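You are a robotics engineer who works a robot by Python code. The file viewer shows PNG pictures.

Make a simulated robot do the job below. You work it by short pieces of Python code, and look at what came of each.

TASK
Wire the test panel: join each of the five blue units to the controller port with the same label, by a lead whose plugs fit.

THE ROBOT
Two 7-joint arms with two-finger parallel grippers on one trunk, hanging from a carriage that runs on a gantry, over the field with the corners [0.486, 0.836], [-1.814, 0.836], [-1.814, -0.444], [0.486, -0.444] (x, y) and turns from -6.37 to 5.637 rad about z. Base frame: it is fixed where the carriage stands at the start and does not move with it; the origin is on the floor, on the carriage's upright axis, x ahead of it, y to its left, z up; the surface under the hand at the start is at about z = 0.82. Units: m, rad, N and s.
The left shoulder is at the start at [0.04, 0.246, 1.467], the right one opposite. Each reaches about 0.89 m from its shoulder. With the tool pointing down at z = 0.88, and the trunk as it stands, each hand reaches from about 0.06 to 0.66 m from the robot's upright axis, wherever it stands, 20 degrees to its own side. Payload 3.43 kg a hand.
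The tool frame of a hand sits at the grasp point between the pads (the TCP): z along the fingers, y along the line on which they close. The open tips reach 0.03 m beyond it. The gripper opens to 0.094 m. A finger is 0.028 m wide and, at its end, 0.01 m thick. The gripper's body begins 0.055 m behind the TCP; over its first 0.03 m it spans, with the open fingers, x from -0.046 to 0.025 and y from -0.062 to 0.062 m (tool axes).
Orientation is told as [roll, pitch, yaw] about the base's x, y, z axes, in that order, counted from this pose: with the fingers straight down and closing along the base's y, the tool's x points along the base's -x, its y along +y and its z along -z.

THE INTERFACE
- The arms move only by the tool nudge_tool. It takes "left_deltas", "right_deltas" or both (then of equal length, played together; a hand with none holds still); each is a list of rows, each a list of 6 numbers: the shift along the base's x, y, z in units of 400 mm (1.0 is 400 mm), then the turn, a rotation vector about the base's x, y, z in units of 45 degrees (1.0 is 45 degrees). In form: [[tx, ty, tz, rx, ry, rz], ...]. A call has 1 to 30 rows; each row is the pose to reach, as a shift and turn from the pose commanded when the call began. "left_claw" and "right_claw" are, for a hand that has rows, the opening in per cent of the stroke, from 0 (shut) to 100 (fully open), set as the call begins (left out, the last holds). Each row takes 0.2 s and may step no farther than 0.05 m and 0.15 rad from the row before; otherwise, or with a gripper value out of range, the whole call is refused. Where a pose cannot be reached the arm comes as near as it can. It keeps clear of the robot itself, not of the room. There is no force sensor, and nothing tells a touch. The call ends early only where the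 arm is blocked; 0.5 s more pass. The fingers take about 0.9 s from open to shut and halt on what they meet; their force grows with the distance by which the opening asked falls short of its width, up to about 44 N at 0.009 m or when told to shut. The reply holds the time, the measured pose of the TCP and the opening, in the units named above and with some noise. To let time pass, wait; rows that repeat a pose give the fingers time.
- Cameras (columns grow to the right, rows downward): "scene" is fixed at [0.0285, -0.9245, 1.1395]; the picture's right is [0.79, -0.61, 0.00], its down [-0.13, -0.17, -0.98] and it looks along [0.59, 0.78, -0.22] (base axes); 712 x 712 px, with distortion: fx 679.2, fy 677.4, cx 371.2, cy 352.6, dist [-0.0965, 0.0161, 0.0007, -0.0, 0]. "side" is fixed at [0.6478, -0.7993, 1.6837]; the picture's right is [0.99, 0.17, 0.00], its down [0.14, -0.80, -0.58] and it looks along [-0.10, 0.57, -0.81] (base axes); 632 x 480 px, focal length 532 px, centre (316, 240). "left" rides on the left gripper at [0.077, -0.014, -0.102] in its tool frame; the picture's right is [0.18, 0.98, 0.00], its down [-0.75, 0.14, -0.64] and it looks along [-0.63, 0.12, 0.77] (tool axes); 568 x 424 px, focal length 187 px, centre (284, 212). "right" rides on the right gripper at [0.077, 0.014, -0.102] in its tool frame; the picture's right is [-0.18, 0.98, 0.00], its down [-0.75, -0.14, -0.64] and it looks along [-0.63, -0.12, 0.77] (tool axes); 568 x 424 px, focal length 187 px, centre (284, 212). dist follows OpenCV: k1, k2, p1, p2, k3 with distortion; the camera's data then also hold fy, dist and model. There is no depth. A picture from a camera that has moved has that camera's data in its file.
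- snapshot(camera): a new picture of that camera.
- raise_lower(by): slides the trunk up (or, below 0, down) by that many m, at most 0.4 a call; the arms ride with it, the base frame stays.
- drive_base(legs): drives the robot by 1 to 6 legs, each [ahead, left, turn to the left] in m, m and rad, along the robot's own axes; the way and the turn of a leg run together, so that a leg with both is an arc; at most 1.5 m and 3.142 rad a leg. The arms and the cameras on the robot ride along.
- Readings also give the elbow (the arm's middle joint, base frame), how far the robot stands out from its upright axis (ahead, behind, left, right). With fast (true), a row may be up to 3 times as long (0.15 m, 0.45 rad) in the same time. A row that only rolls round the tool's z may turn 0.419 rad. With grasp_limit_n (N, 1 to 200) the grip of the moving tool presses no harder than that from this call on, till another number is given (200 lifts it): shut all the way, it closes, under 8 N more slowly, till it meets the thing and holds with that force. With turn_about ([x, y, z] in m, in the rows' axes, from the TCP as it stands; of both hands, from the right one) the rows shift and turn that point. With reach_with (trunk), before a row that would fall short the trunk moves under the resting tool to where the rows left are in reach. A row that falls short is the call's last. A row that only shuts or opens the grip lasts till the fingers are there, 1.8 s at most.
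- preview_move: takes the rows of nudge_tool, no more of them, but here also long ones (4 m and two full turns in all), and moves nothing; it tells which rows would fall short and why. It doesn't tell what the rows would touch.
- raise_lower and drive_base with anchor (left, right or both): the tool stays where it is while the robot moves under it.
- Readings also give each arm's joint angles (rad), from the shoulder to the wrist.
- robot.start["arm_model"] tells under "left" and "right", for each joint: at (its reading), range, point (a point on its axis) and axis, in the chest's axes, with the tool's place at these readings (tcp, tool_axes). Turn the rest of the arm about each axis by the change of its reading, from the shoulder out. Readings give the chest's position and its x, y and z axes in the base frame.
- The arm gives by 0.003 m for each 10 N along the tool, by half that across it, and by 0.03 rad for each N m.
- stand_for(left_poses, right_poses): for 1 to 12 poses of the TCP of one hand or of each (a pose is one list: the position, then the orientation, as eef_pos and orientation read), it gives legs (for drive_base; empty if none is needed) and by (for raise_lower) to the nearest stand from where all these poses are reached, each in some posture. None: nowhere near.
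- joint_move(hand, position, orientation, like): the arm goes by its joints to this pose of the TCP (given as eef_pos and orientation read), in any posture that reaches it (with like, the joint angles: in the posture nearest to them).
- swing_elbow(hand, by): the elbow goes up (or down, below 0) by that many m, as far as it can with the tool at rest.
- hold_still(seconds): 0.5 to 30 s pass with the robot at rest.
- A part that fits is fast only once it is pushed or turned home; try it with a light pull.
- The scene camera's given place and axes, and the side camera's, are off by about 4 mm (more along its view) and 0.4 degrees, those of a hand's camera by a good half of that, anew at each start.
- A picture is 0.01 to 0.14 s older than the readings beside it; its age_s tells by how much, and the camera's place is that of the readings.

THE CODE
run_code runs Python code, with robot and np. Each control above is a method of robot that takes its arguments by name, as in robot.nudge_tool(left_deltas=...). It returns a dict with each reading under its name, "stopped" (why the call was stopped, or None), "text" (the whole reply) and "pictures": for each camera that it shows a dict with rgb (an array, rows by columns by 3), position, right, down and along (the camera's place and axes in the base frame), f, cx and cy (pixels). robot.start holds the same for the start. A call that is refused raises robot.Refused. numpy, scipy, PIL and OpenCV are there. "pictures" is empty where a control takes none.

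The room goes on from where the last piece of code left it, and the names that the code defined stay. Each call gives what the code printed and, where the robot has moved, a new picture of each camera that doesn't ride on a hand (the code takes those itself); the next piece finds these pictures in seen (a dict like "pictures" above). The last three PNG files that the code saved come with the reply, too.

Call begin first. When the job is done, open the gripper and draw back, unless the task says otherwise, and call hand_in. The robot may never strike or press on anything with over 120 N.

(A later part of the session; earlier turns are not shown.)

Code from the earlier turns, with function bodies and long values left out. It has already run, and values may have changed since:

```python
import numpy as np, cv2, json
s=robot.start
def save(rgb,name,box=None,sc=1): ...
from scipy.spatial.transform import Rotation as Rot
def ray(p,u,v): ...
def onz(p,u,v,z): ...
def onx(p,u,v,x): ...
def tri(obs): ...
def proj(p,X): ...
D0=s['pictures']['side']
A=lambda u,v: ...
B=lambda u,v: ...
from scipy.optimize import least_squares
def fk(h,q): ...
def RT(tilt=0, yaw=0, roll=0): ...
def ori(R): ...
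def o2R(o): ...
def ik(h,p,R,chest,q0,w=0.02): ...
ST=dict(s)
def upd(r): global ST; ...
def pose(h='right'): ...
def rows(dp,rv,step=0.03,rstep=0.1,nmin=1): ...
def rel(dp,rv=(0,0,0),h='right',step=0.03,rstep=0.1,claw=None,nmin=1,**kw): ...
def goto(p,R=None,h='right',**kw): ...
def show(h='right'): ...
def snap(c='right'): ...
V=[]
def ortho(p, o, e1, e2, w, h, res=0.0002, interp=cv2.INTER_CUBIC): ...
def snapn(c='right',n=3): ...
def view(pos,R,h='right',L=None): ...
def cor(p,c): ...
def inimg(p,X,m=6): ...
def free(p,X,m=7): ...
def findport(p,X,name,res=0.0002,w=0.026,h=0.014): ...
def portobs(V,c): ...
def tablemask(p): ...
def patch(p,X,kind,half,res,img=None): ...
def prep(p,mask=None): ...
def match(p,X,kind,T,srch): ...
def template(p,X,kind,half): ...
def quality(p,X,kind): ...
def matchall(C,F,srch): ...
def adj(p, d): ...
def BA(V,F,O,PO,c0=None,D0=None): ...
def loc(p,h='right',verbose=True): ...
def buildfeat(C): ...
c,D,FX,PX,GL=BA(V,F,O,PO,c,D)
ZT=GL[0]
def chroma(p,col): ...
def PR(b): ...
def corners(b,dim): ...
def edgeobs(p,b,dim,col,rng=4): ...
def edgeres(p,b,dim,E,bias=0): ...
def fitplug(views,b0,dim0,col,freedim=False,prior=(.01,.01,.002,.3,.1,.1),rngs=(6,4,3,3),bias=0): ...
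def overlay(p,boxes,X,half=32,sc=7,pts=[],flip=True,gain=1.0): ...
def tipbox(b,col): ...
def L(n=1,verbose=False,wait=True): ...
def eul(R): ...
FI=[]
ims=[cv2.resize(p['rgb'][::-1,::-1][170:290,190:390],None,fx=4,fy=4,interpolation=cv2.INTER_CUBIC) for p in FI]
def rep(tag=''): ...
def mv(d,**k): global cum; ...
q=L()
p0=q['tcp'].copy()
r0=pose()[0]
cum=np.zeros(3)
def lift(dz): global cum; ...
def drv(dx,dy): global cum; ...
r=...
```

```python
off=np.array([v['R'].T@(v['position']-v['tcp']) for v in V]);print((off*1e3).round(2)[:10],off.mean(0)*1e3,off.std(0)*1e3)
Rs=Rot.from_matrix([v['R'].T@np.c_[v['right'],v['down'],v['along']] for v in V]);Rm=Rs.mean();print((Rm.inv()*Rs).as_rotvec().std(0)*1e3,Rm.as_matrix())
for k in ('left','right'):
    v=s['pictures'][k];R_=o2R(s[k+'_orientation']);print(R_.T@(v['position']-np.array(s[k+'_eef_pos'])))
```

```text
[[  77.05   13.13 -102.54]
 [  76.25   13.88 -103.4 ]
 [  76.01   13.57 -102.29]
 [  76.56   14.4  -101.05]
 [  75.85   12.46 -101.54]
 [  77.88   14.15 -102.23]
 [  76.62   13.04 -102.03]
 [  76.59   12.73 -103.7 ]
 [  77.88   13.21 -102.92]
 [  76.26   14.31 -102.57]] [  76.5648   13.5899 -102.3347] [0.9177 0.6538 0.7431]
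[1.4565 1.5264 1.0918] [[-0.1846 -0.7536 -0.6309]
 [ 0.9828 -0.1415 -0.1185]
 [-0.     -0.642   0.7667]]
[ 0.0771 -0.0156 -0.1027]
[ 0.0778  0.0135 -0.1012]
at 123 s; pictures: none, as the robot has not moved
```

```python
HE_R=Rm.as_matrix()@Rot.from_rotvec(c[:3]).as_matrix()      # true camera axes in tool frame
HE_t=off.mean(0)+Rm.as_matrix()@c[3:6]
def fixtcp(q):
    M=np.c_[q['right'],q['down'],q['along']]
    q['R']=M@HE_R.T;q['tcp']=q['position']-q['R']@HE_t;return q
def L(n=1,verbose=False,wait=True):
    if wait: upd(robot.hold_still(seconds=0.5))
    return fixtcp(loc(snapn('right',n),verbose=verbose))
q=L();p0=q['tcp'].copy();r0=pose()[0];cum=np.zeros(3)
def rep(tag=''):
    q=L()
    print(tag,(cum*1e3).round(1),'vis-cmd',((q['tcp']-p0-cum)*1e3).round(2),'read-cmd',((pose()[0]-r0-cum)*1e3).round(1),eul(q['R']).round(2));return q
for d in [(0,0,.0005),(0,0,.0005),(0,0,-.0005),(0,0,-.0005),(0,0,-.0005),(0,.0005,0),(0,.0005,0),(0,-.0005,0),(0,-.0005,0),(.002,0,0),(.002,0,0),(.004,0,0),(.004,0,0),(-.004,0,0),(-.004,0,0),(0.004,0,0),(0.004,0,0)]:
    mv(d);rep()
```

```text
[0.  0.  0.5] vis-cmd [ 0.03 -0.05  0.52] read-cmd [-1.1 -1.6  1.3] [ 0.39 -8.14 -0.06]
 [0. 0. 1.] vis-cmd [-0.01  0.01 -0.03] read-cmd [-1.1 -1.6  0.8] [ 0.39 -8.14 -0.06]
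 [0.  0.  0.5] vis-cmd [-0.04  0.08 -0.6 ] read-cmd [-1.1 -1.6 -0.9] [ 0.39 -8.13 -0.06]
 [0. 0. 0.] vis-cmd [-0.71 -0.76 -0.14] read-cmd [-1.1 -1.4  0.4] [ 0.39 -8.14 -0.06]
 [ 0.   0.  -0.5] vis-cmd [-0.74 -0.72 -0.7 ] read-cmd [-1.6 -2.5 -0.2] [ 0.38 -8.14 -0.06]
 [ 0.   0.5 -0.5] vis-cmd [-0.1  -0.43 -0.71] read-cmd [-1.2 -1.7 -0.5] [ 0.39 -8.14 -0.06]
 [ 0.   1.  -0.5] vis-cmd [-0.33  0.53 -0.76] read-cmd [-1.3 -1.1 -0.1] [ 0.39 -8.14 -0.05]
 [ 0.   0.5 -0.5] vis-cmd [-0.31  0.98 -0.73] read-cmd [-1.3 -0.7  0. ] [ 0.39 -8.14 -0.06]
 [ 0.   0.  -0.5] vis-cmd [-0.94  0.62 -0.77] read-cmd [-2.7 -0.3 -1.5] [ 0.39 -8.14 -0.06]
 [ 2.   0.  -0.5] vis-cmd [-0.17  0.23 -0.4 ] read-cmd [-0.6 -0.8 -0.5] [ 0.39 -8.14 -0.06]
 [ 4.   0.  -0.5] vis-cmd [-0.75  0.5  -0.39] read-cmd [-1.1 -1.6 -0.7] [ 0.39 -8.14 -0.06]
 [ 8.   0.  -0.5] vis-cmd [-1.11  0.3   0.62] read-cmd [-1.9 -0.3  0.4] [ 0.4  -8.14 -0.06]
 [12.   0.  -0.5] vis-cmd [-0.55  0.76  0.34] read-cmd [-1.1  0.6  1. ] [ 0.4  -8.15 -0.06]
 [ 8.   0.  -0.5] vis-cmd [0.58 0.29 0.26] read-cmd [-0.1 -0.6  0.6] [ 0.39 -8.14 -0.07]
 [ 4.   0.  -0.5] vis-cmd [0.63 0.41 0.2 ] read-cmd [ 0.  -0.7  0.2] [ 0.39 -8.13 -0.06]
 [ 8.   0.  -0.5] vis-cmd [0.4  0.47 0.05] read-cmd [ 0.5 -0.9  0.2] [ 0.39 -8.13 -0.06]
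 [12.   0.  -0.5] vis-cmd [-0.01  0.35  0.05] read-cmd [-1.1 -0.3  0.2] [ 0.4  -8.14 -0.05]
at 140 s; pictures: scene, side
```

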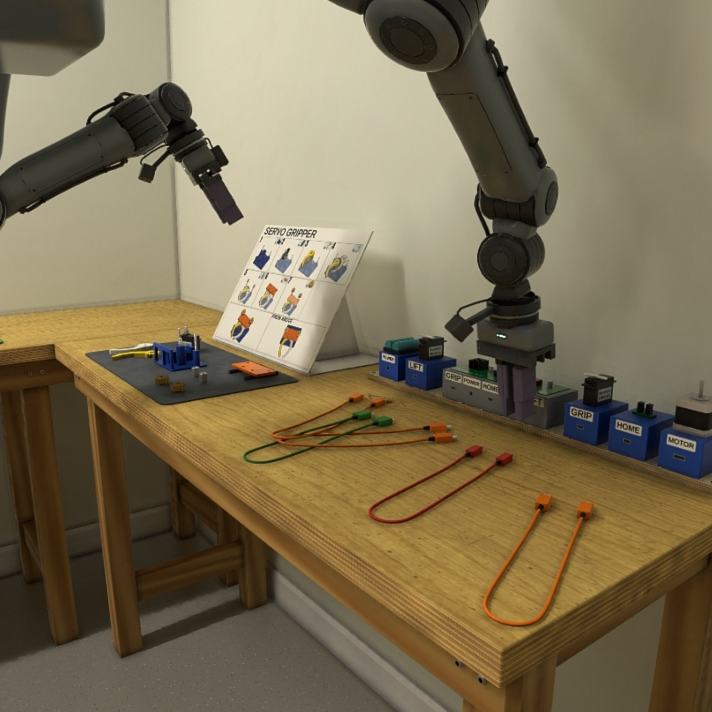

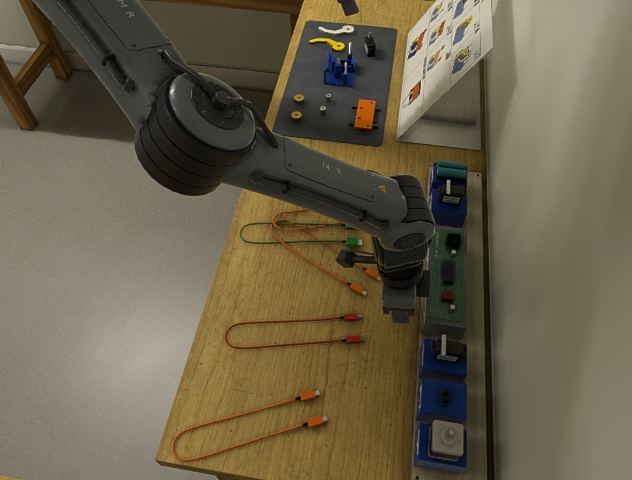

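```python
mv([-0.012,0,0]);q=L();p0=q['tcp'].copy();r0=pose()[0];cum=np.zeros(3)
ref=q['g'][160:260,200:250].copy()
def rep(tag=''):
    q=L()
    print(tag,(cum*1e3).round(2),'vis',((q['tcp']-p0)*1e3).round(2),'read',((pose()[0]-r0)*1e3).round(1),eul(q['R']).round(2),np.round(np.array(ST['chest position'])*1e3,1),ST['right_joint angles'][:4]);return q
for i in range(3): upd(robot.hold_still(seconds=2));rep('hold')
for ax in (1,2,0):
    for i in range(9):
        d=np.zeros(3);d[ax]=0.0003;mv(d);rep()
```

```text
hold [0. 0. 0.] vis [0.04 0.04 0.01] read [0.  0.1 0. ] [ 0.39 -8.14 -0.06] [ 180.9    1.  1468.1] [1.018, 0.723, -1.698, 1.117]
hold [0. 0. 0.] vis [0.04 0.03 0.01] read [0.  0.1 0. ] [ 0.39 -8.14 -0.06] [ 180.9    1.  1468.1] [1.018, 0.723, -1.698, 1.117]
hold [0. 0. 0.] vis [0.04 0.04 0.01] read [0.  0.1 0. ] [ 0.39 -8.14 -0.06] [ 180.9    1.  1468.1] [1.018, 0.723, -1.698, 1.117]
 [0.  0.3 0. ] vis [0.05 0.06 0.01] read [0.  0.1 0. ] [ 0.39 -8.13 -0.06] [ 180.9    1.  1468.1] [1.018, 0.723, -1.698, 1.117]
 [0.  0.6 0. ] vis [0.7  0.85 0.03] read [-0.9  0.7  1.7] [ 0.39 -8.14 -0.06] [ 180.9    1.  1468.1] [1.018, 0.719, -1.698, 1.114]
 [0.  0.9 0. ] vis [-0.09  1.55 -0.99] read [-2.3  1.8  0.2] [ 0.39 -8.14 -0.06] [ 180.9    1.  1468.1] [1.016, 0.719, -1.698, 1.115]
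 [0.  1.2 0. ] vis [ 0.57  2.36 -0.99] read [-0.9  1.1  0.1] [ 0.39 -8.14 -0.06] [ 180.9    1.  1468.1] [1.016, 0.716, -1.696, 1.112]
 [0.  1.5 0. ] vis [ 0.51  2.28 -1.  ] read [-0.9  1.   0.1] [ 0.39 -8.14 -0.06] [ 180.9    1.  1468.1] [1.016, 0.717, -1.696, 1.112]
 [0.  1.8 0. ] vis [ 0.53  2.3  -1.  ] read [-0.9  1.   0.1] [ 0.39 -8.14 -0.06] [ 180.9    1.  1468.1] [1.016, 0.717, -1.696, 1.112]
 [0.  2.1 0. ] vis [ 0.14  2.86 -0.91] read [-1.3  1.6  0.2] [ 0.39 -8.15 -0.06] [ 180.9    1.  1468.1] [1.016, 0.717, -1.696, 1.115]
 [0.  2.4 0. ] vis [ 0.13  2.91 -0.92] read [-1.3  1.6  0.2] [ 0.39 -8.14 -0.06] [ 180.9    1.  1468.1] [1.016, 0.717, -1.696, 1.115]
 [0.  2.7 0. ] vis [ 0.12  2.86 -0.93] read [-1.3  1.6  0.2] [ 0.39 -8.14 -0.06] [ 180.9    1.  1468.1] [1.016, 0.717, -1.696, 1.115]
 [0.  2.7 0.3] vis [0.11 2.79 0.1 ] read [0.  3.2 1.5] [ 0.39 -8.15 -0.07] [ 180.9    1.  1468.1] [1.018, 0.719, -1.695, 1.119]
 [0.  2.7 0.6] vis [0.12 2.77 1.08] read [-1.7  1.2  2.5] [ 0.39 -8.14 -0.06] [ 180.9    1.  1468.1] [1.018, 0.721, -1.695, 1.122]
 [0.  2.7 0.9] vis [0.11 2.84 1.05] read [-1.7  1.3  2.5] [ 0.39 -8.14 -0.06] [ 180.9    1.  1468.1] [1.018, 0.721, -1.695, 1.122]
 [0.  2.7 1.2] vis [0.1  2.82 1.05] read [-1.7  1.2  2.5] [ 0.39 -8.14 -0.06] [ 180.9    1.  1468.1] [1.018, 0.721, -1.695, 1.122]
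 [0.  2.7 1.5] vis [0.11 2.81 1.05] read [-1.7  1.2  2.5] [ 0.39 -8.14 -0.06] [ 180.9    1.  1468.1] [1.018, 0.721, -1.695, 1.122]
 [0.  2.7 1.8] vis [0.11 2.81 1.05] read [-1.7  1.2  2.5] [ 0.39 -8.14 -0.06] [ 180.9    1.  1468.1] [1.018, 0.721, -1.695, 1.122]
 [0.  2.7 2.1] vis [0.64 2.34 1.47] read [-0.9  2.5  2.8] [ 0.39 -8.14 -0.06] [ 180.9    1.  1468.1] [1.019, 0.721, -1.695, 1.121]
 [0.  2.7 2.4] vis [0.65 2.34 1.48] read [-0.9  2.5  2.8] [ 0.39 -8.14 -0.06] [ 180.9    1.  1468.1] [1.019, 0.721, -1.695, 1.121]
 [0.  2.7 2.7] vis [0.64 2.27 2.49] read [-0.3  1.6  4.2] [ 0.39 -8.14 -0.06] [ 180.9    1.  1468.1] [1.019, 0.723, -1.693, 1.124]
 [0.3 2.7 2.7] vis [0.63 2.34 2.46] read [-0.3  1.7  4.2] [ 0.39 -8.14 -0.06] [ 180.9    1.  1468.1] [1.019, 0.723, -1.693, 1.124]
 [0.6 2.7 2.7] vis [1.26 3.17 2.45] read [0.2 2.7 4.5] [ 0.39 -8.14 -0.06] [ 180.9    1.  1468.1] [1.021, 0.721, -1.693, 1.122]
 [0.9 2.7 2.7] vis [1.21 3.13 2.43] read [0.2 2.7 4.5] [ 0.39 -8.14 -0.06] [ 180.9    1.  1468.1] [1.019, 0.721, -1.693, 1.122]
 [1.2 2.7 2.7] vis [1.21 3.13 2.43] read [0.2 2.7 4.5] [ 0.39 -8.14 -0.06] [ 180.9    1.  1468.1] [1.019, 0.721, -1.693, 1.122]
 [1.5 2.7 2.7] vis [1.22 3.14 2.44] read [0.2 2.7 4.5] [ 0.39 -8.14 -0.06] [ 180.9    1.  1468.1] [1.019, 0.721, -1.693, 1.122]
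 [1.8 2.7 2.7] vis [2.18 3.45 2.26] read [0.5 5.  2.9] [ 0.39 -8.14 -0.06] [ 180.9    1.  1468.1] [1.021, 0.717, -1.691, 1.117]
 [2.1 2.7 2.7] vis [2.15 3.34 2.24] read [0.4 4.9 2.9] [ 0.39 -8.13 -0.06] [ 180.9    1.  1468.1] [1.021, 0.717, -1.691, 1.117]
 [2.4 2.7 2.7] vis [2.16 3.39 2.25] read [0.4 4.9 2.9] [ 0.39 -8.13 -0.06] [ 180.9    1.  1468.1] [1.021, 0.717, -1.691, 1.117]
 [2.7 2.7 2.7] vis [2.17 3.4  2.26] read [0.5 4.9 2.9] [ 0.39 -8.14 -0.06] [ 180.9    1.  1468.1] [1.021, 0.717, -1.691, 1.117]
at 173 s; pictures: scene, side
```

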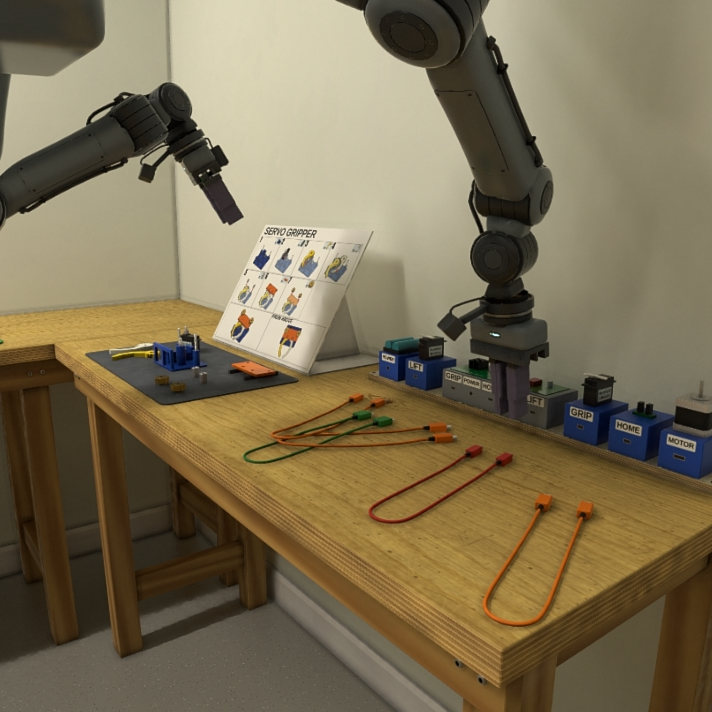

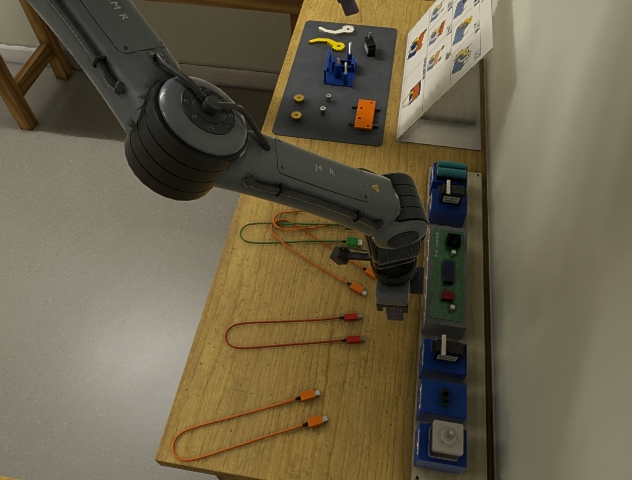

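```python
TC=dict(position=HE_t,right=HE_R[:,0],down=HE_R[:,1],along=HE_R[:,2],f=187.1*(1+c[6]),cx=284.,cy=212.)
def px(u,v): return np.array([568-(190+u/4),424-(170+v/4)])
ob=[(+1,0,138,394),(-1,0,635,305),(+1,1,242,376),(-1,1,542,322),(+1,2,316,360),(-1,2,470,333),(1,3,354,354),(-1,3,436,342)]
f=lambda x:np.concatenate([proj(TC,np.array([x[0],x[1]+sg*FI[i]['gap']/2,x[2]]))[0]-px(u,v) for sg,i,u,v in ob])
r=least_squares(f,[0.014,0,0.03],x_scale=1e-3);print(r.x*1e3,r.fun.round(2))
o,d=ray(TC,*px(587,200));print('front corner',(o+d*(r.x[1]-0.047-o[1])/d[1])*1e3)
o,d=ray(TC,*px(503,210));print('front corner',(o+d*(r.x[1]-0.028-o[1])/d[1])*1e3)
print(HE_t)
for z in (1.1,1.25,1.35):
    print(z,robot.stand_for(right_poses=[[0.58,-0.33,z]+list(ori(RT(8))),[0.58,0.0,z]+list(ori(RT(8)))])['text'])
```

```text
[15.5058 -0.8277 24.341 ] [ 0.92  0.12 -0.16 -0.08 -0.26  0.4   0.37 -0.02 -1.08 -0.2   0.31 -0.42 -1.   -0.04  0.89  0.23]
front corner [-10.0944 -47.8277  23.965 ]
front corner [ -9.6201 -28.8277  22.1452]
[ 0.0768  0.0149 -0.1026]
1.1 legs: []
by: 0.0
1.25 legs: []
by: 0.0
1.35 legs: []
by: 0.0
at 173 s; pictures: scene, side
```

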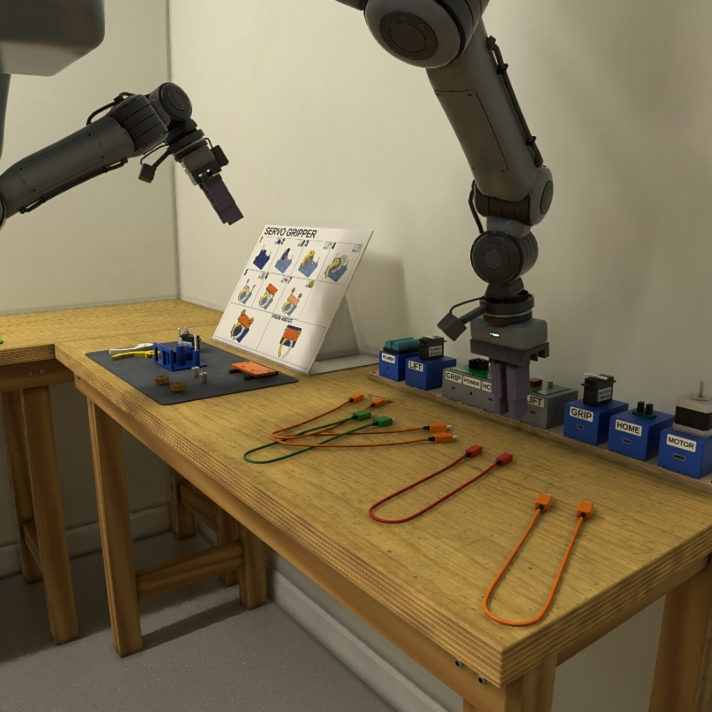

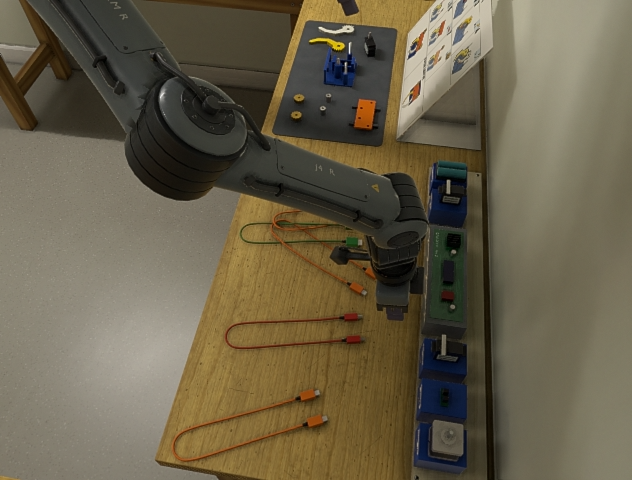

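```python
f=lambda x:np.concatenate([proj(TC,np.array([x[0],x[1]+sg*(FI[i]['gap']/2+x[3]),x[2]]))[0]-px(u,v) for sg,i,u,v in ob])
r=least_squares(f,[0.014,0,0.03,0],x_scale=1e-3);print(r.x*1e3,r.fun.round(2))
o,d=ray(TC,*px(587,200));print('front corner',(o+d*(r.x[1]-0.047-r.x[3]-o[1])/d[1])*1e3)
p=seen['scene'];q=L()
save(p['rgb'],'a.png',(420,290,580,450),7)
```

```text
[13.8279 -1.2576 27.8162  0.9272] [ 0.41  0.21  0.27 -0.16 -0.04  0.36  0.17  0.02 -0.36 -0.33 -0.37 -0.3  -0.04 -0.21 -0.05  0.4 ]
front corner [-11.975  -49.1848  26.7041]
at 173 s; pictures: scene, side, a.png
```

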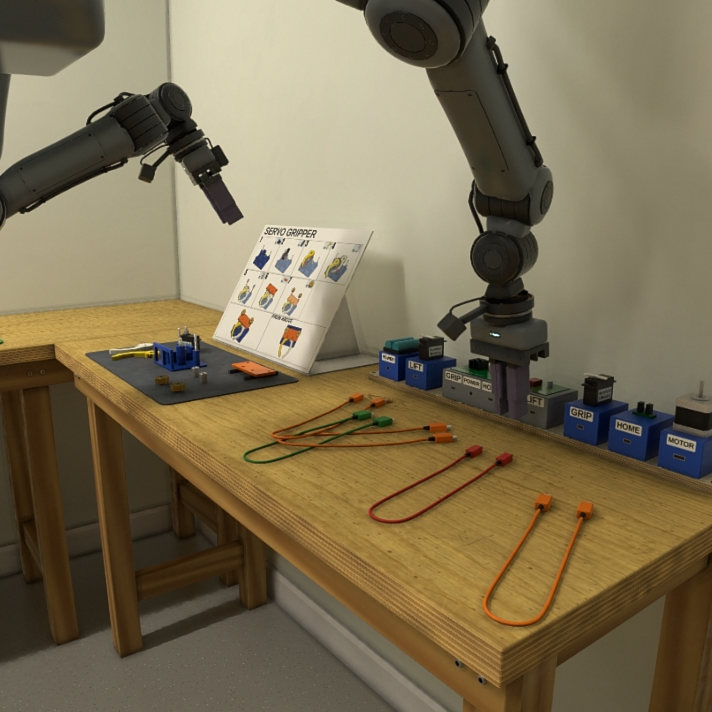

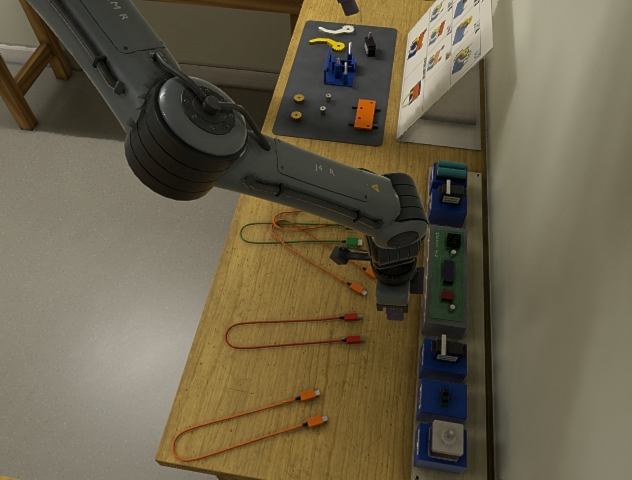

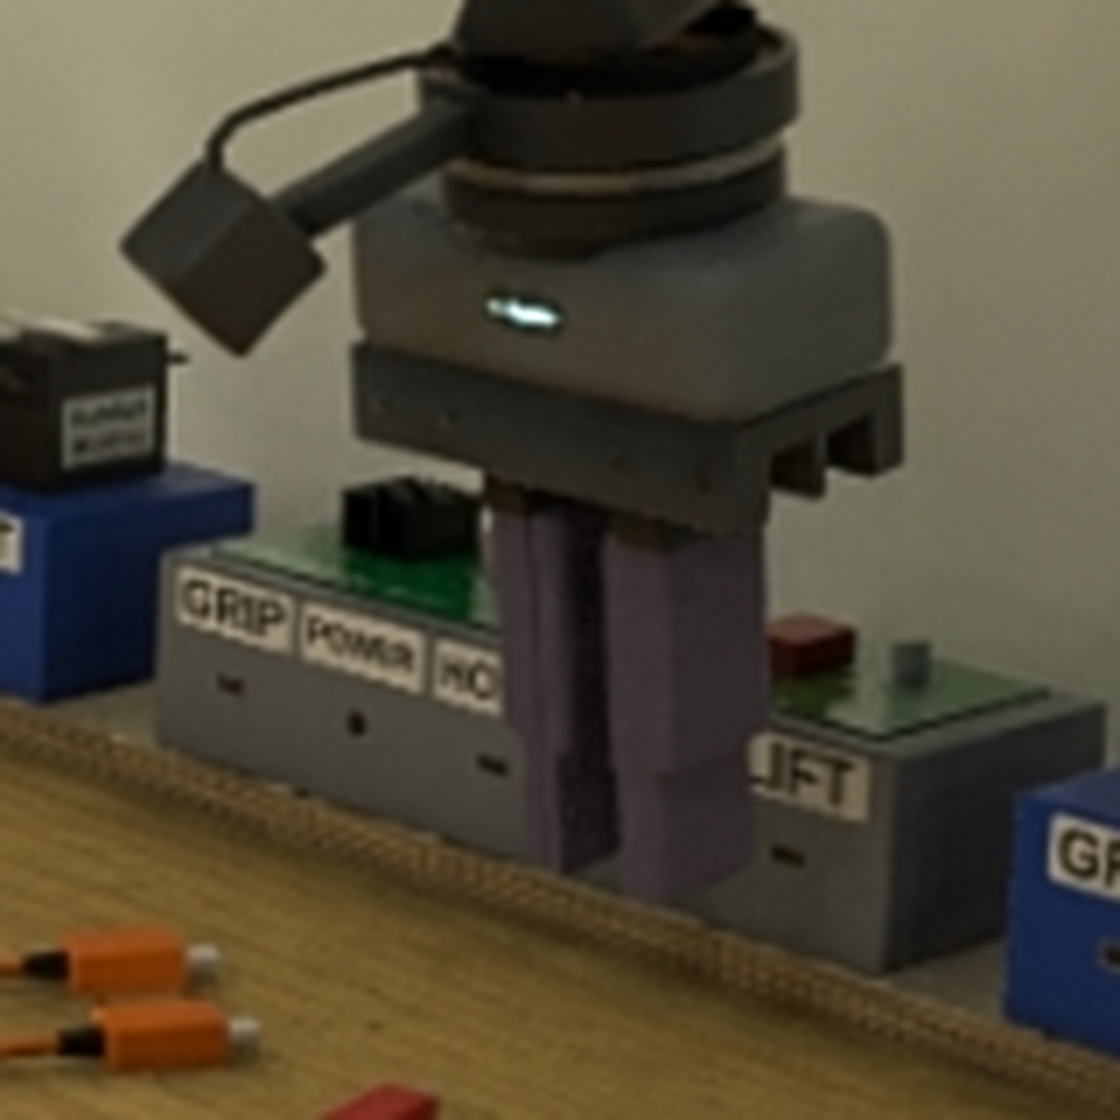

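```python
FT=np.array([0.0005,-0.0012,0.029])
r=upd(robot.joint_move(hand='left',position=[0.47,0.36,1.2],orientation=list(ori(RT(35,0))),like=ST['left_joint angles']));show('left')
goto([0.62,-0.38,0.95],RT(5));goto([0.45,-0.41,0.92],RT(0,45));goto([0.43,-0.42,0.89],RT(0,100),claw=25);show()
q=L(verbose=True);print(q['tcp'],eul(q['R']))
def grid(im,o,w,h,res,step=0.01):
    im=im.copy()
    for x in np.arange(np.ceil((o[0]-h/2)/step)*step,o[0]+h/2,step):
        v=int((o[0]+h/2-x)/res);cv2.line(im,(0,v),(12,v),(255,255,255),1);cv2.putText(im,'%.2f'%x,(14,v+4),0,0.4,(255,255,255))
    for y in np.arange(np.ceil((o[1]-w/2)/step)*step,o[1]+w/2,step):
        u=int((o[1]+w/2-y)/res);cv2.line(im,(u,0),(u,12),(255,255,255),1);cv2.putText(im,'%.2f'%y,(u-20,24),0,0.4,(255,255,255))
    return im
def top(p,o,w,h,res,step=0.01): return grid(ortho(p,o,[0,-1,0],[-1,0,0],w,h,res),o,w,h,res,step)
save(top(q,[0.46,-0.42,ZT+0.0018],0.14,0.14,0.0002),'a.png')
save(q['rgb'][::-1,::-1],'b.png',None,2)
save(top(D0,[0.6,-0.22,ZT],0.86,0.5,0.0007,0.05),'c.png')
```

```text
Traceback (most recent call last):
  File "code24", line 3, in <module>
    r=upd(robot.joint_move(hand='left',position=[0.47,0.36,1.2],orientation=list(ori(RT(35,0))),like=ST['left_joint angles']));show('left')
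          ~~~~~~~~~~~~~~~~^^^^^^^^^^^^^^^^^^^^^^^^^^^^^^^^^^^^^^^^^^^^^^^^^^^^^^^^^^^^^^^^^^^^^^^^^^^^^^^^^^^^^^^^^^^^^^^^^^^
Refused: it found no way there; nothing moved
at 173 s; pictures: scene, side
```

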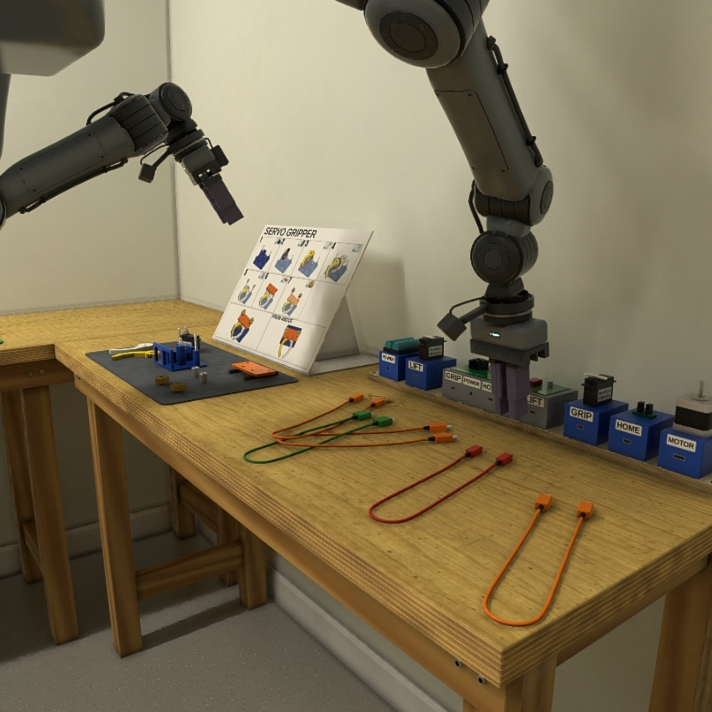

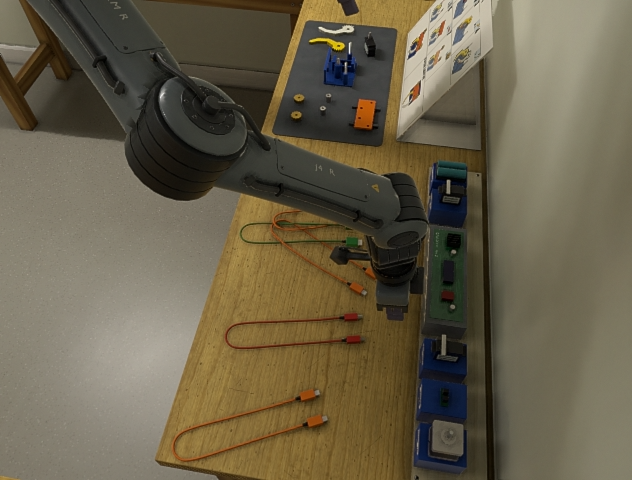

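```python
r=goto([0.54,0.40,1.17],RT(35,10),h='left');show('left');print([l for l in r['text'].split('\n') if 'reach' in l],ST['left_elbow'])
goto([0.62,-0.38,0.95],RT(5));goto([0.45,-0.41,0.92],RT(0,45));goto([0.43,-0.42,0.89],RT(0,100),claw=25);show()
q=L(verbose=True);print(q['tcp'],eul(q['R']))
def grid(im,o,w,h,res,step=0.01):
    im=im.copy()
    for x in np.arange(np.ceil((o[0]-h/2)/step)*step,o[0]+h/2,step):
        v=int((o[0]+h/2-x)/res);cv2.line(im,(0,v),(12,v),(255,255,255),1);cv2.putText(im,'%.2f'%x,(14,v+4),0,0.4,(255,255,255))
    for y in np.arange(np.ceil((o[1]-w/2)/step)*step,o[1]+w/2,step):
        u=int((o[1]+w/2-y)/res);cv2.line(im,(u,0),(u,12),(255,255,255),1);cv2.putText(im,'%.2f'%y,(u-20,24),0,0.4,(255,255,255))
    return im
def top(p,o,w,h,res,step=0.01): return grid(ortho(p,o,[0,-1,0],[-1,0,0],w,h,res),o,w,h,res,step)
save(top(q,[0.46,-0.42,ZT+0.0018],0.14,0.14,0.0002),'a.png')
save(q['rgb'][::-1,::-1],'b.png',None,2)
save(top(D0,[0.6,-0.22,ZT],0.86,0.5,0.0007,0.05),'c.png')
```

```text
left [0.5401, 0.4027, 1.1696] [ -0.17 -35.18  10.08] gap 0.0939 q [-0.176, -0.044, 0.328, 2.461, 0.819, -1.717, -0.934] t 175.0
[] [0.1907, 0.2425, 1.1274]
right [0.4293, -0.417, 0.8895] [ -0.11   0.17 100.1 ] gap 0.0242 q [0.972, 1.262, -2.033, 1.822, -0.569, -0.391, 0.223] t 180.8
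loc n 101 face 10 inl 97 med 0.05 d [-2.42  0.34 -0.3  -1.01 -1.28 -0.04]
[ 0.4279 -0.4177  0.8897] [ -0.1672   0.1272 100.0531]
at 181 s; pictures: scene, side, a.png, b.png, c.png
```

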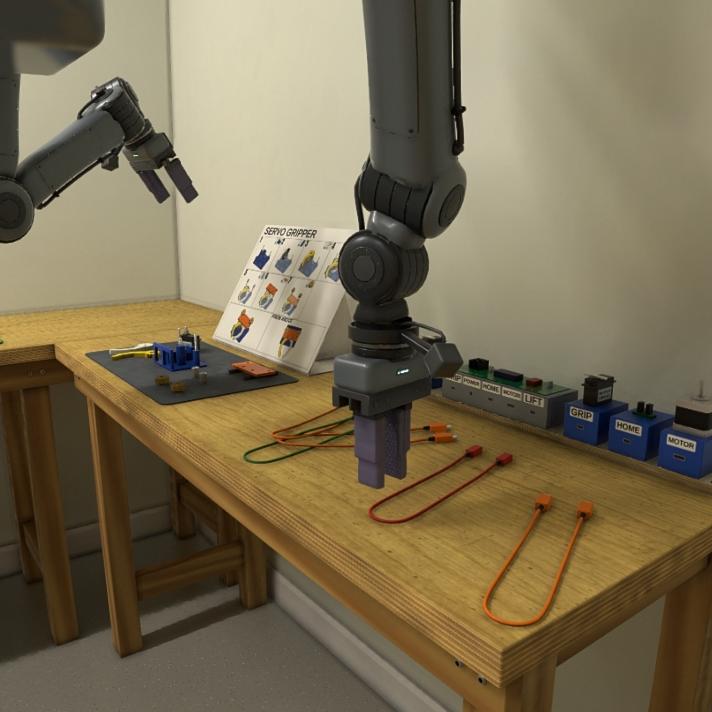

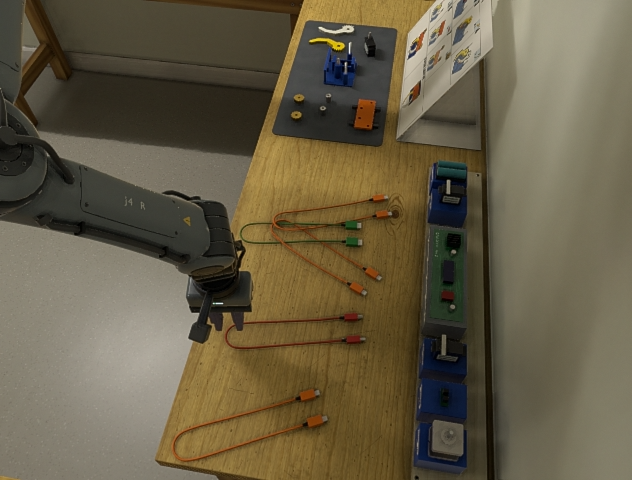

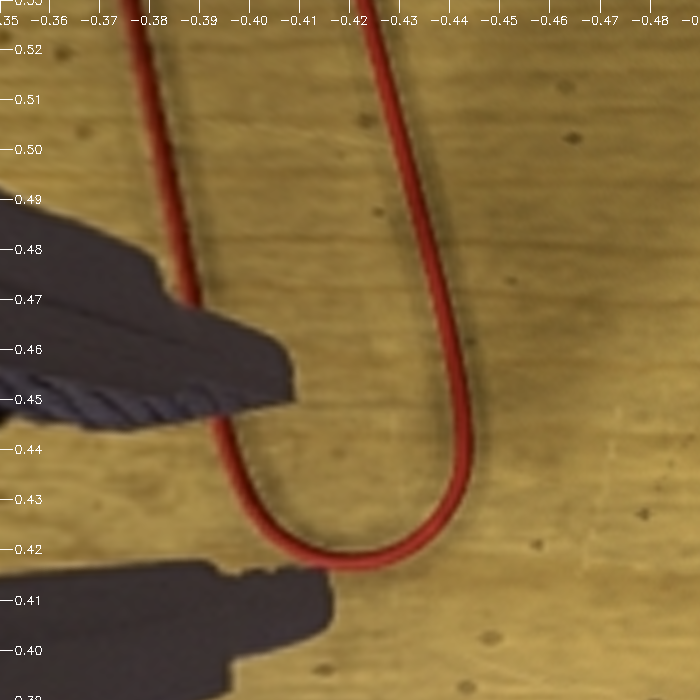

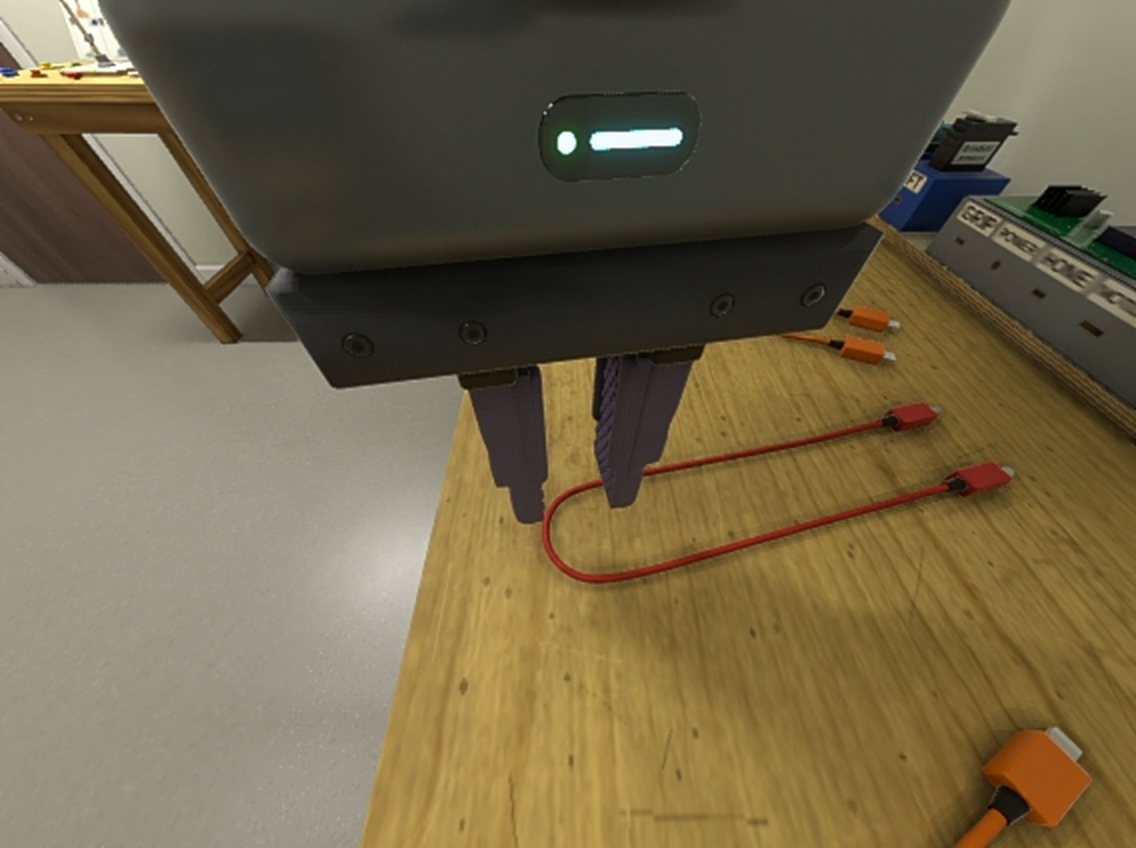

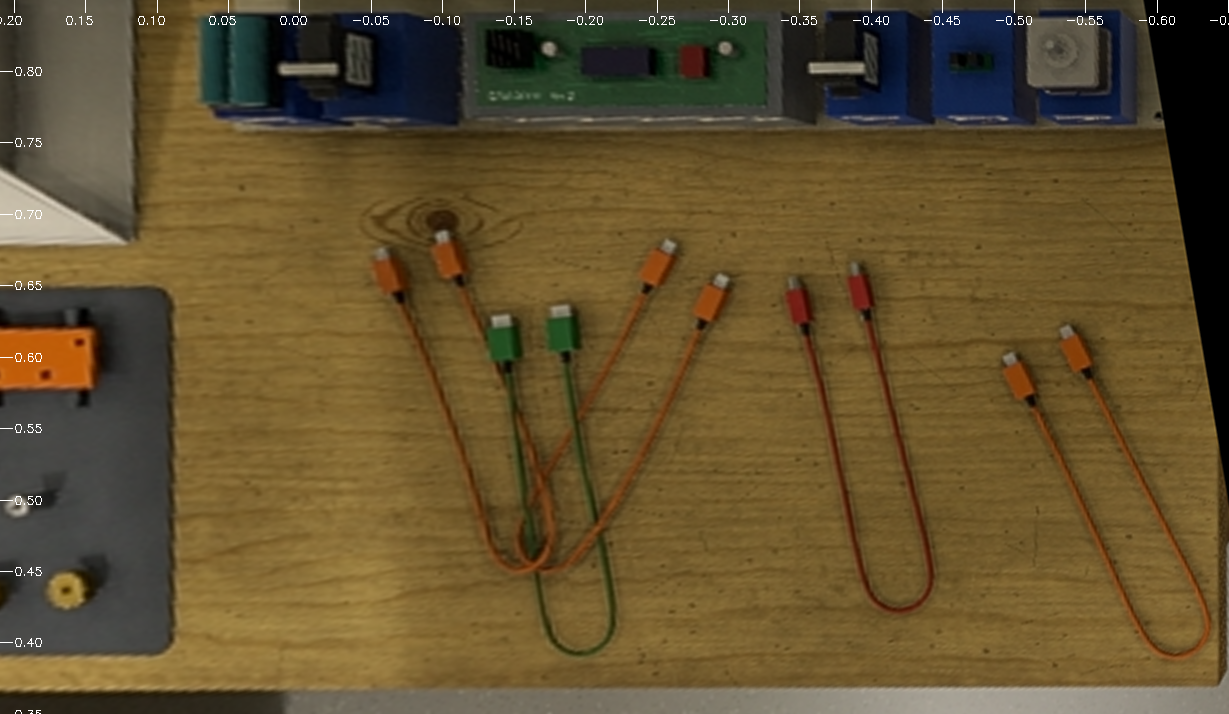

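```python
def vgo(pos,R,q=None,it=1,tol=0.0007,**kw):
    for i in range(it):
        if q is None: q=L()
        d=np.array(pos)-q['tcp'];rv=Rot.from_matrix(R@q['R'].T).as_rotvec()
        if np.linalg.norm(rv)<0.005: rv=rv*0
        if i and np.linalg.norm(d)<tol and not rv.any(): break
        rel(d,rv,**kw);q=L()
    return q
def pv(path,h='right'):
    p0,Rc=pose(h)
    rr=[list(np.r_[(np.array(p)-p0)/0.4,Rot.from_matrix(R@Rc.T).as_rotvec()/(np.pi/4)]) for p,R in path]
    return robot.preview_move(**{h+'_deltas':rr})['text']
print(pv([([0.45,-0.41,0.95],RT(0,100)),([0.60,-0.38,1.13],RT(0,95)),([0.60,0.01,1.13],RT(0,90)),([0.5,0.01,1.0],RT(0,90)),([0.42,0.01,0.86],RT(0,90))]))
R=RT(0,103);tip=np.array([0.4195,-0.423,ZT+0.0005])
q=vgo(tip-R@FT+[0,0,0.01],R,q,claw=22)
q=vgo(tip-R@FT,R,q,step=0.005);print(q['tcp']+q['R']@FT-[0,0,ZT])
def zoom(q,box=(210,170,370,290),sc=5,gain=1.2): 
    x0,y0,x1,y1=box
    return np.clip(cv2.resize(q['rgb'][::-1,::-1][y0:y1,x0:x1],None,fx=sc,fy=sc,interpolation=cv2.INTER_CUBIC)*gain,0,255).astype(np.uint8)
a=zoom(q)
rel([0,0,0],claw=0,nmin=8,grasp_limit_n=10);q=L();show()
save(np.hstack([a,zoom(q)]),'a.png')
```

```text
every row is in reach
[ 0.4202 -0.4236  0.0008]
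right [0.4202, -0.4232, 0.8506] [ -0.06   0.11 102.85] gap 0.0029 q [0.892, 1.185, -2.053, 1.703, -0.463, -0.361, 0.145] t 187.7
at 188 s; pictures: scene, side, a.png
```

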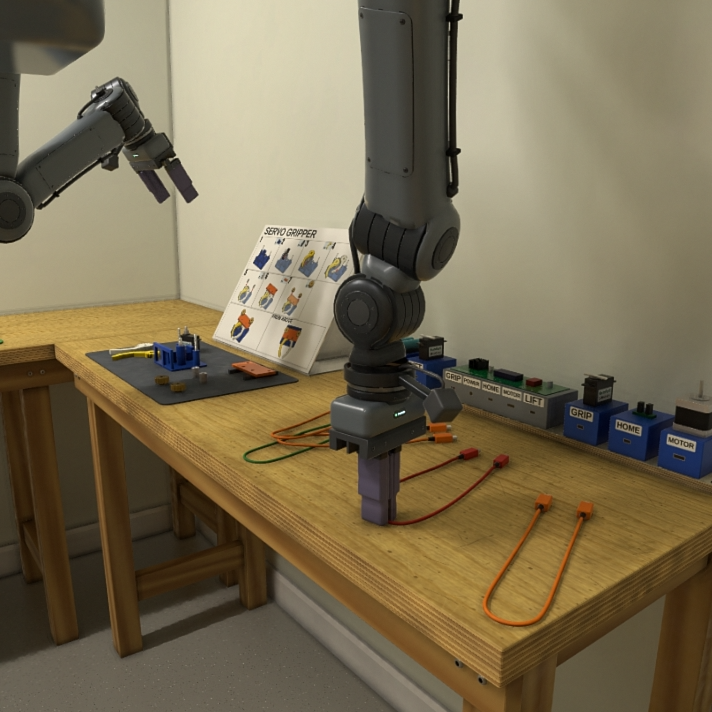

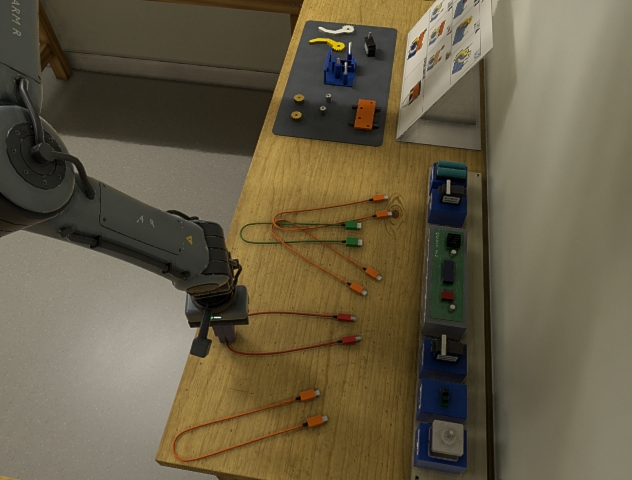

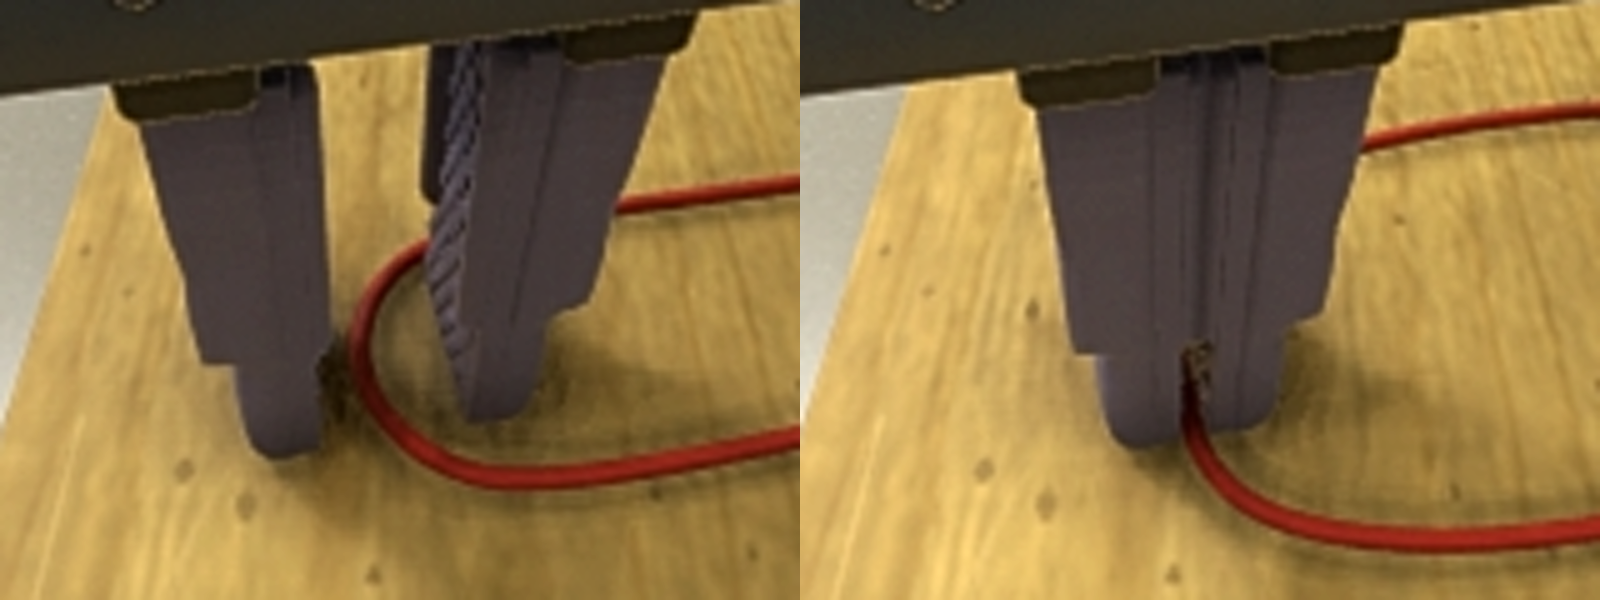

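```python
def path(wps,step=0.015,rstep=0.08,h='right',start=None,**kw):
    p0,Rc=pose(h) if start is None else start
    pts=[];pa,Ra=p0,Rc
    for p,R in wps:
        p=np.array(p,float);R=Ra if R is None else R
        rv=Rot.from_matrix(R@Ra.T).as_rotvec()
        n=max(1,int(np.ceil(np.linalg.norm(p-pa)/step)),int(np.ceil(np.linalg.norm(rv)/rstep)))
        for k in range(1,n+1): pts.append((pa+(p-pa)*k/n,Rot.from_rotvec(rv*k/n).as_matrix()@Ra))
        pa,Ra=p,R
    pb,Rb=p0,Rc
    for i in range(0,len(pts),30):
        ch=pts[i:i+30]
        rr=[list(np.r_[(p-pb)/0.4,Rot.from_matrix(R@Rb.T).as_rotvec()/(np.pi/4)]) for p,R in ch]
        r=upd(robot.nudge_tool(**{h+'_deltas':rr},**kw));pb,Rb=ch[-1]
        bad=[l for l in r['text'].split('\n') if 'reach' in l or 'block' in l]
        if bad or r.get('stopped'): print('PATH',bad);return False
    return True
path([([0.425,-0.421,0.90],None),([0.45,-0.415,0.97],None),([0.50,-0.40,1.03],None),([0.57,-0.385,1.08],RT(0,98)),([0.59,-0.38,1.13],RT(0,95))],step=0.012)
upd(robot.hold_still(seconds=1.5));show()
```

```text
right [0.5914, -0.3795, 1.131] [-0.29  0.11 95.45] gap 0.0029 q [1.522, 1.213, -1.737, 1.951, -1.375, -0.098, 0.639] t 196.6
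at 197 s; pictures: scene, side
```

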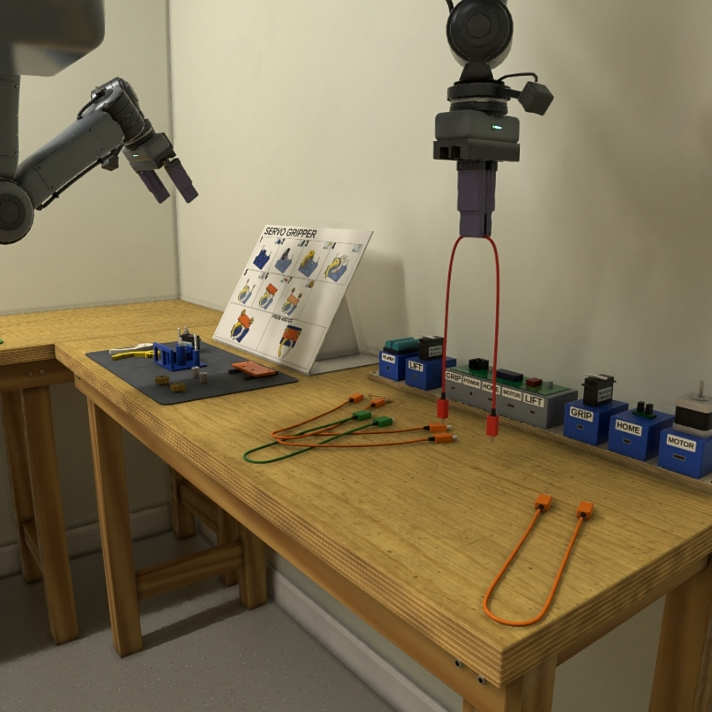

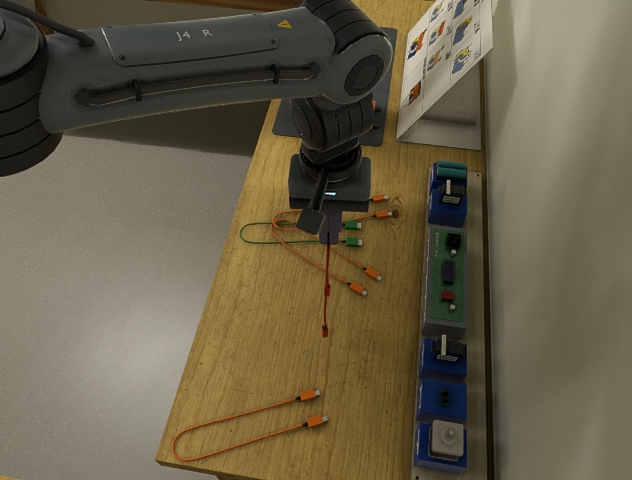

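```python
print(tri([(seen['scene'],443,422),(seen['side'],326,298)]),tri([(seen['scene'],492,440),(seen['side'],325,338)]))
ok=path([([0.60,-0.30,1.145],RT(0,92)),([0.61,-0.1,1.145],RT(0,90)),([0.62,0.015,1.14],RT(0,90))],step=0.012)
upd(robot.hold_still(seconds=2));show()
```

```text
(array([ 0.5873, -0.3445,  0.8728]), [0.0027446433747186356, 0.002744643374718786]) (array([ 0.5973, -0.4171,  0.8678]), [0.0025847436212714588, 0.0025847436212713963])
right [0.6201, 0.0156, 1.1388] [ 0.4  -0.11 89.55] gap 0.0029 q [1.707, 0.094, -1.948, 1.632, -1.197, 0.12, 1.543] t 206.4
at 206 s; pictures: scene, side
```

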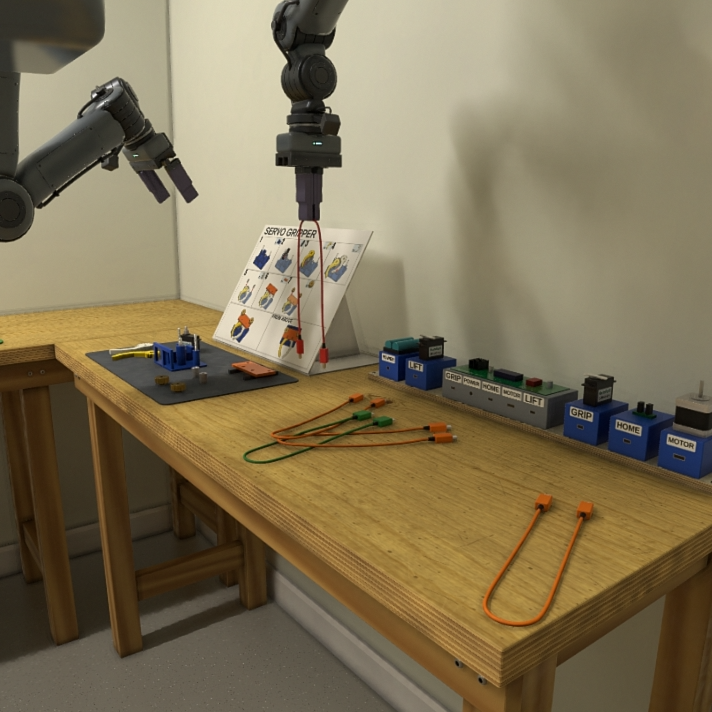

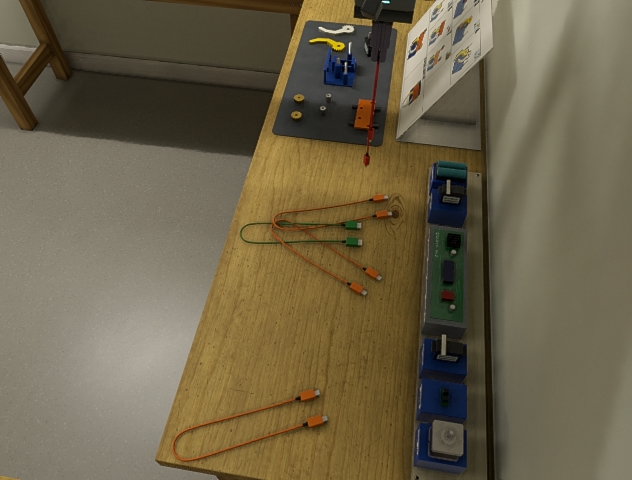

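```python
y0=0.017
wps=[([0.66,y0,1.115],None),([0.655,y0,1.088],None)]
for ph in (10,20,35,50,65,80): wps.append(([0.652-0.232*np.sin(np.radians(ph)),y0,0.85+0.228*np.cos(np.radians(ph))],None))
wps.append(([0.42,y0,0.86],None))
print(pv([(w,RT(0,90)) for w,_ in wps]))
ok=path(wps,step=0.01);show()
q=L(verbose=True);print(q['tcp'])
save(q['rgb'][::-1,::-1],'b.png',None,2)
```

```text
every row is in reach
right [0.4178, 0.0172, 0.8595] [ 0.4  -0.06 89.55] gap 0.0029 q [1.054, -0.03, -2.218, 1.52, -0.915, -0.482, 1.566] t 216.7
loc n 47 face 0 inl 41 med 0.062 d [ 0.74  0.32 -0.26 -0.24  0.22 -0.88]
[0.4164 0.0156 0.8603]
at 217 s; pictures: scene, side, b.png
```

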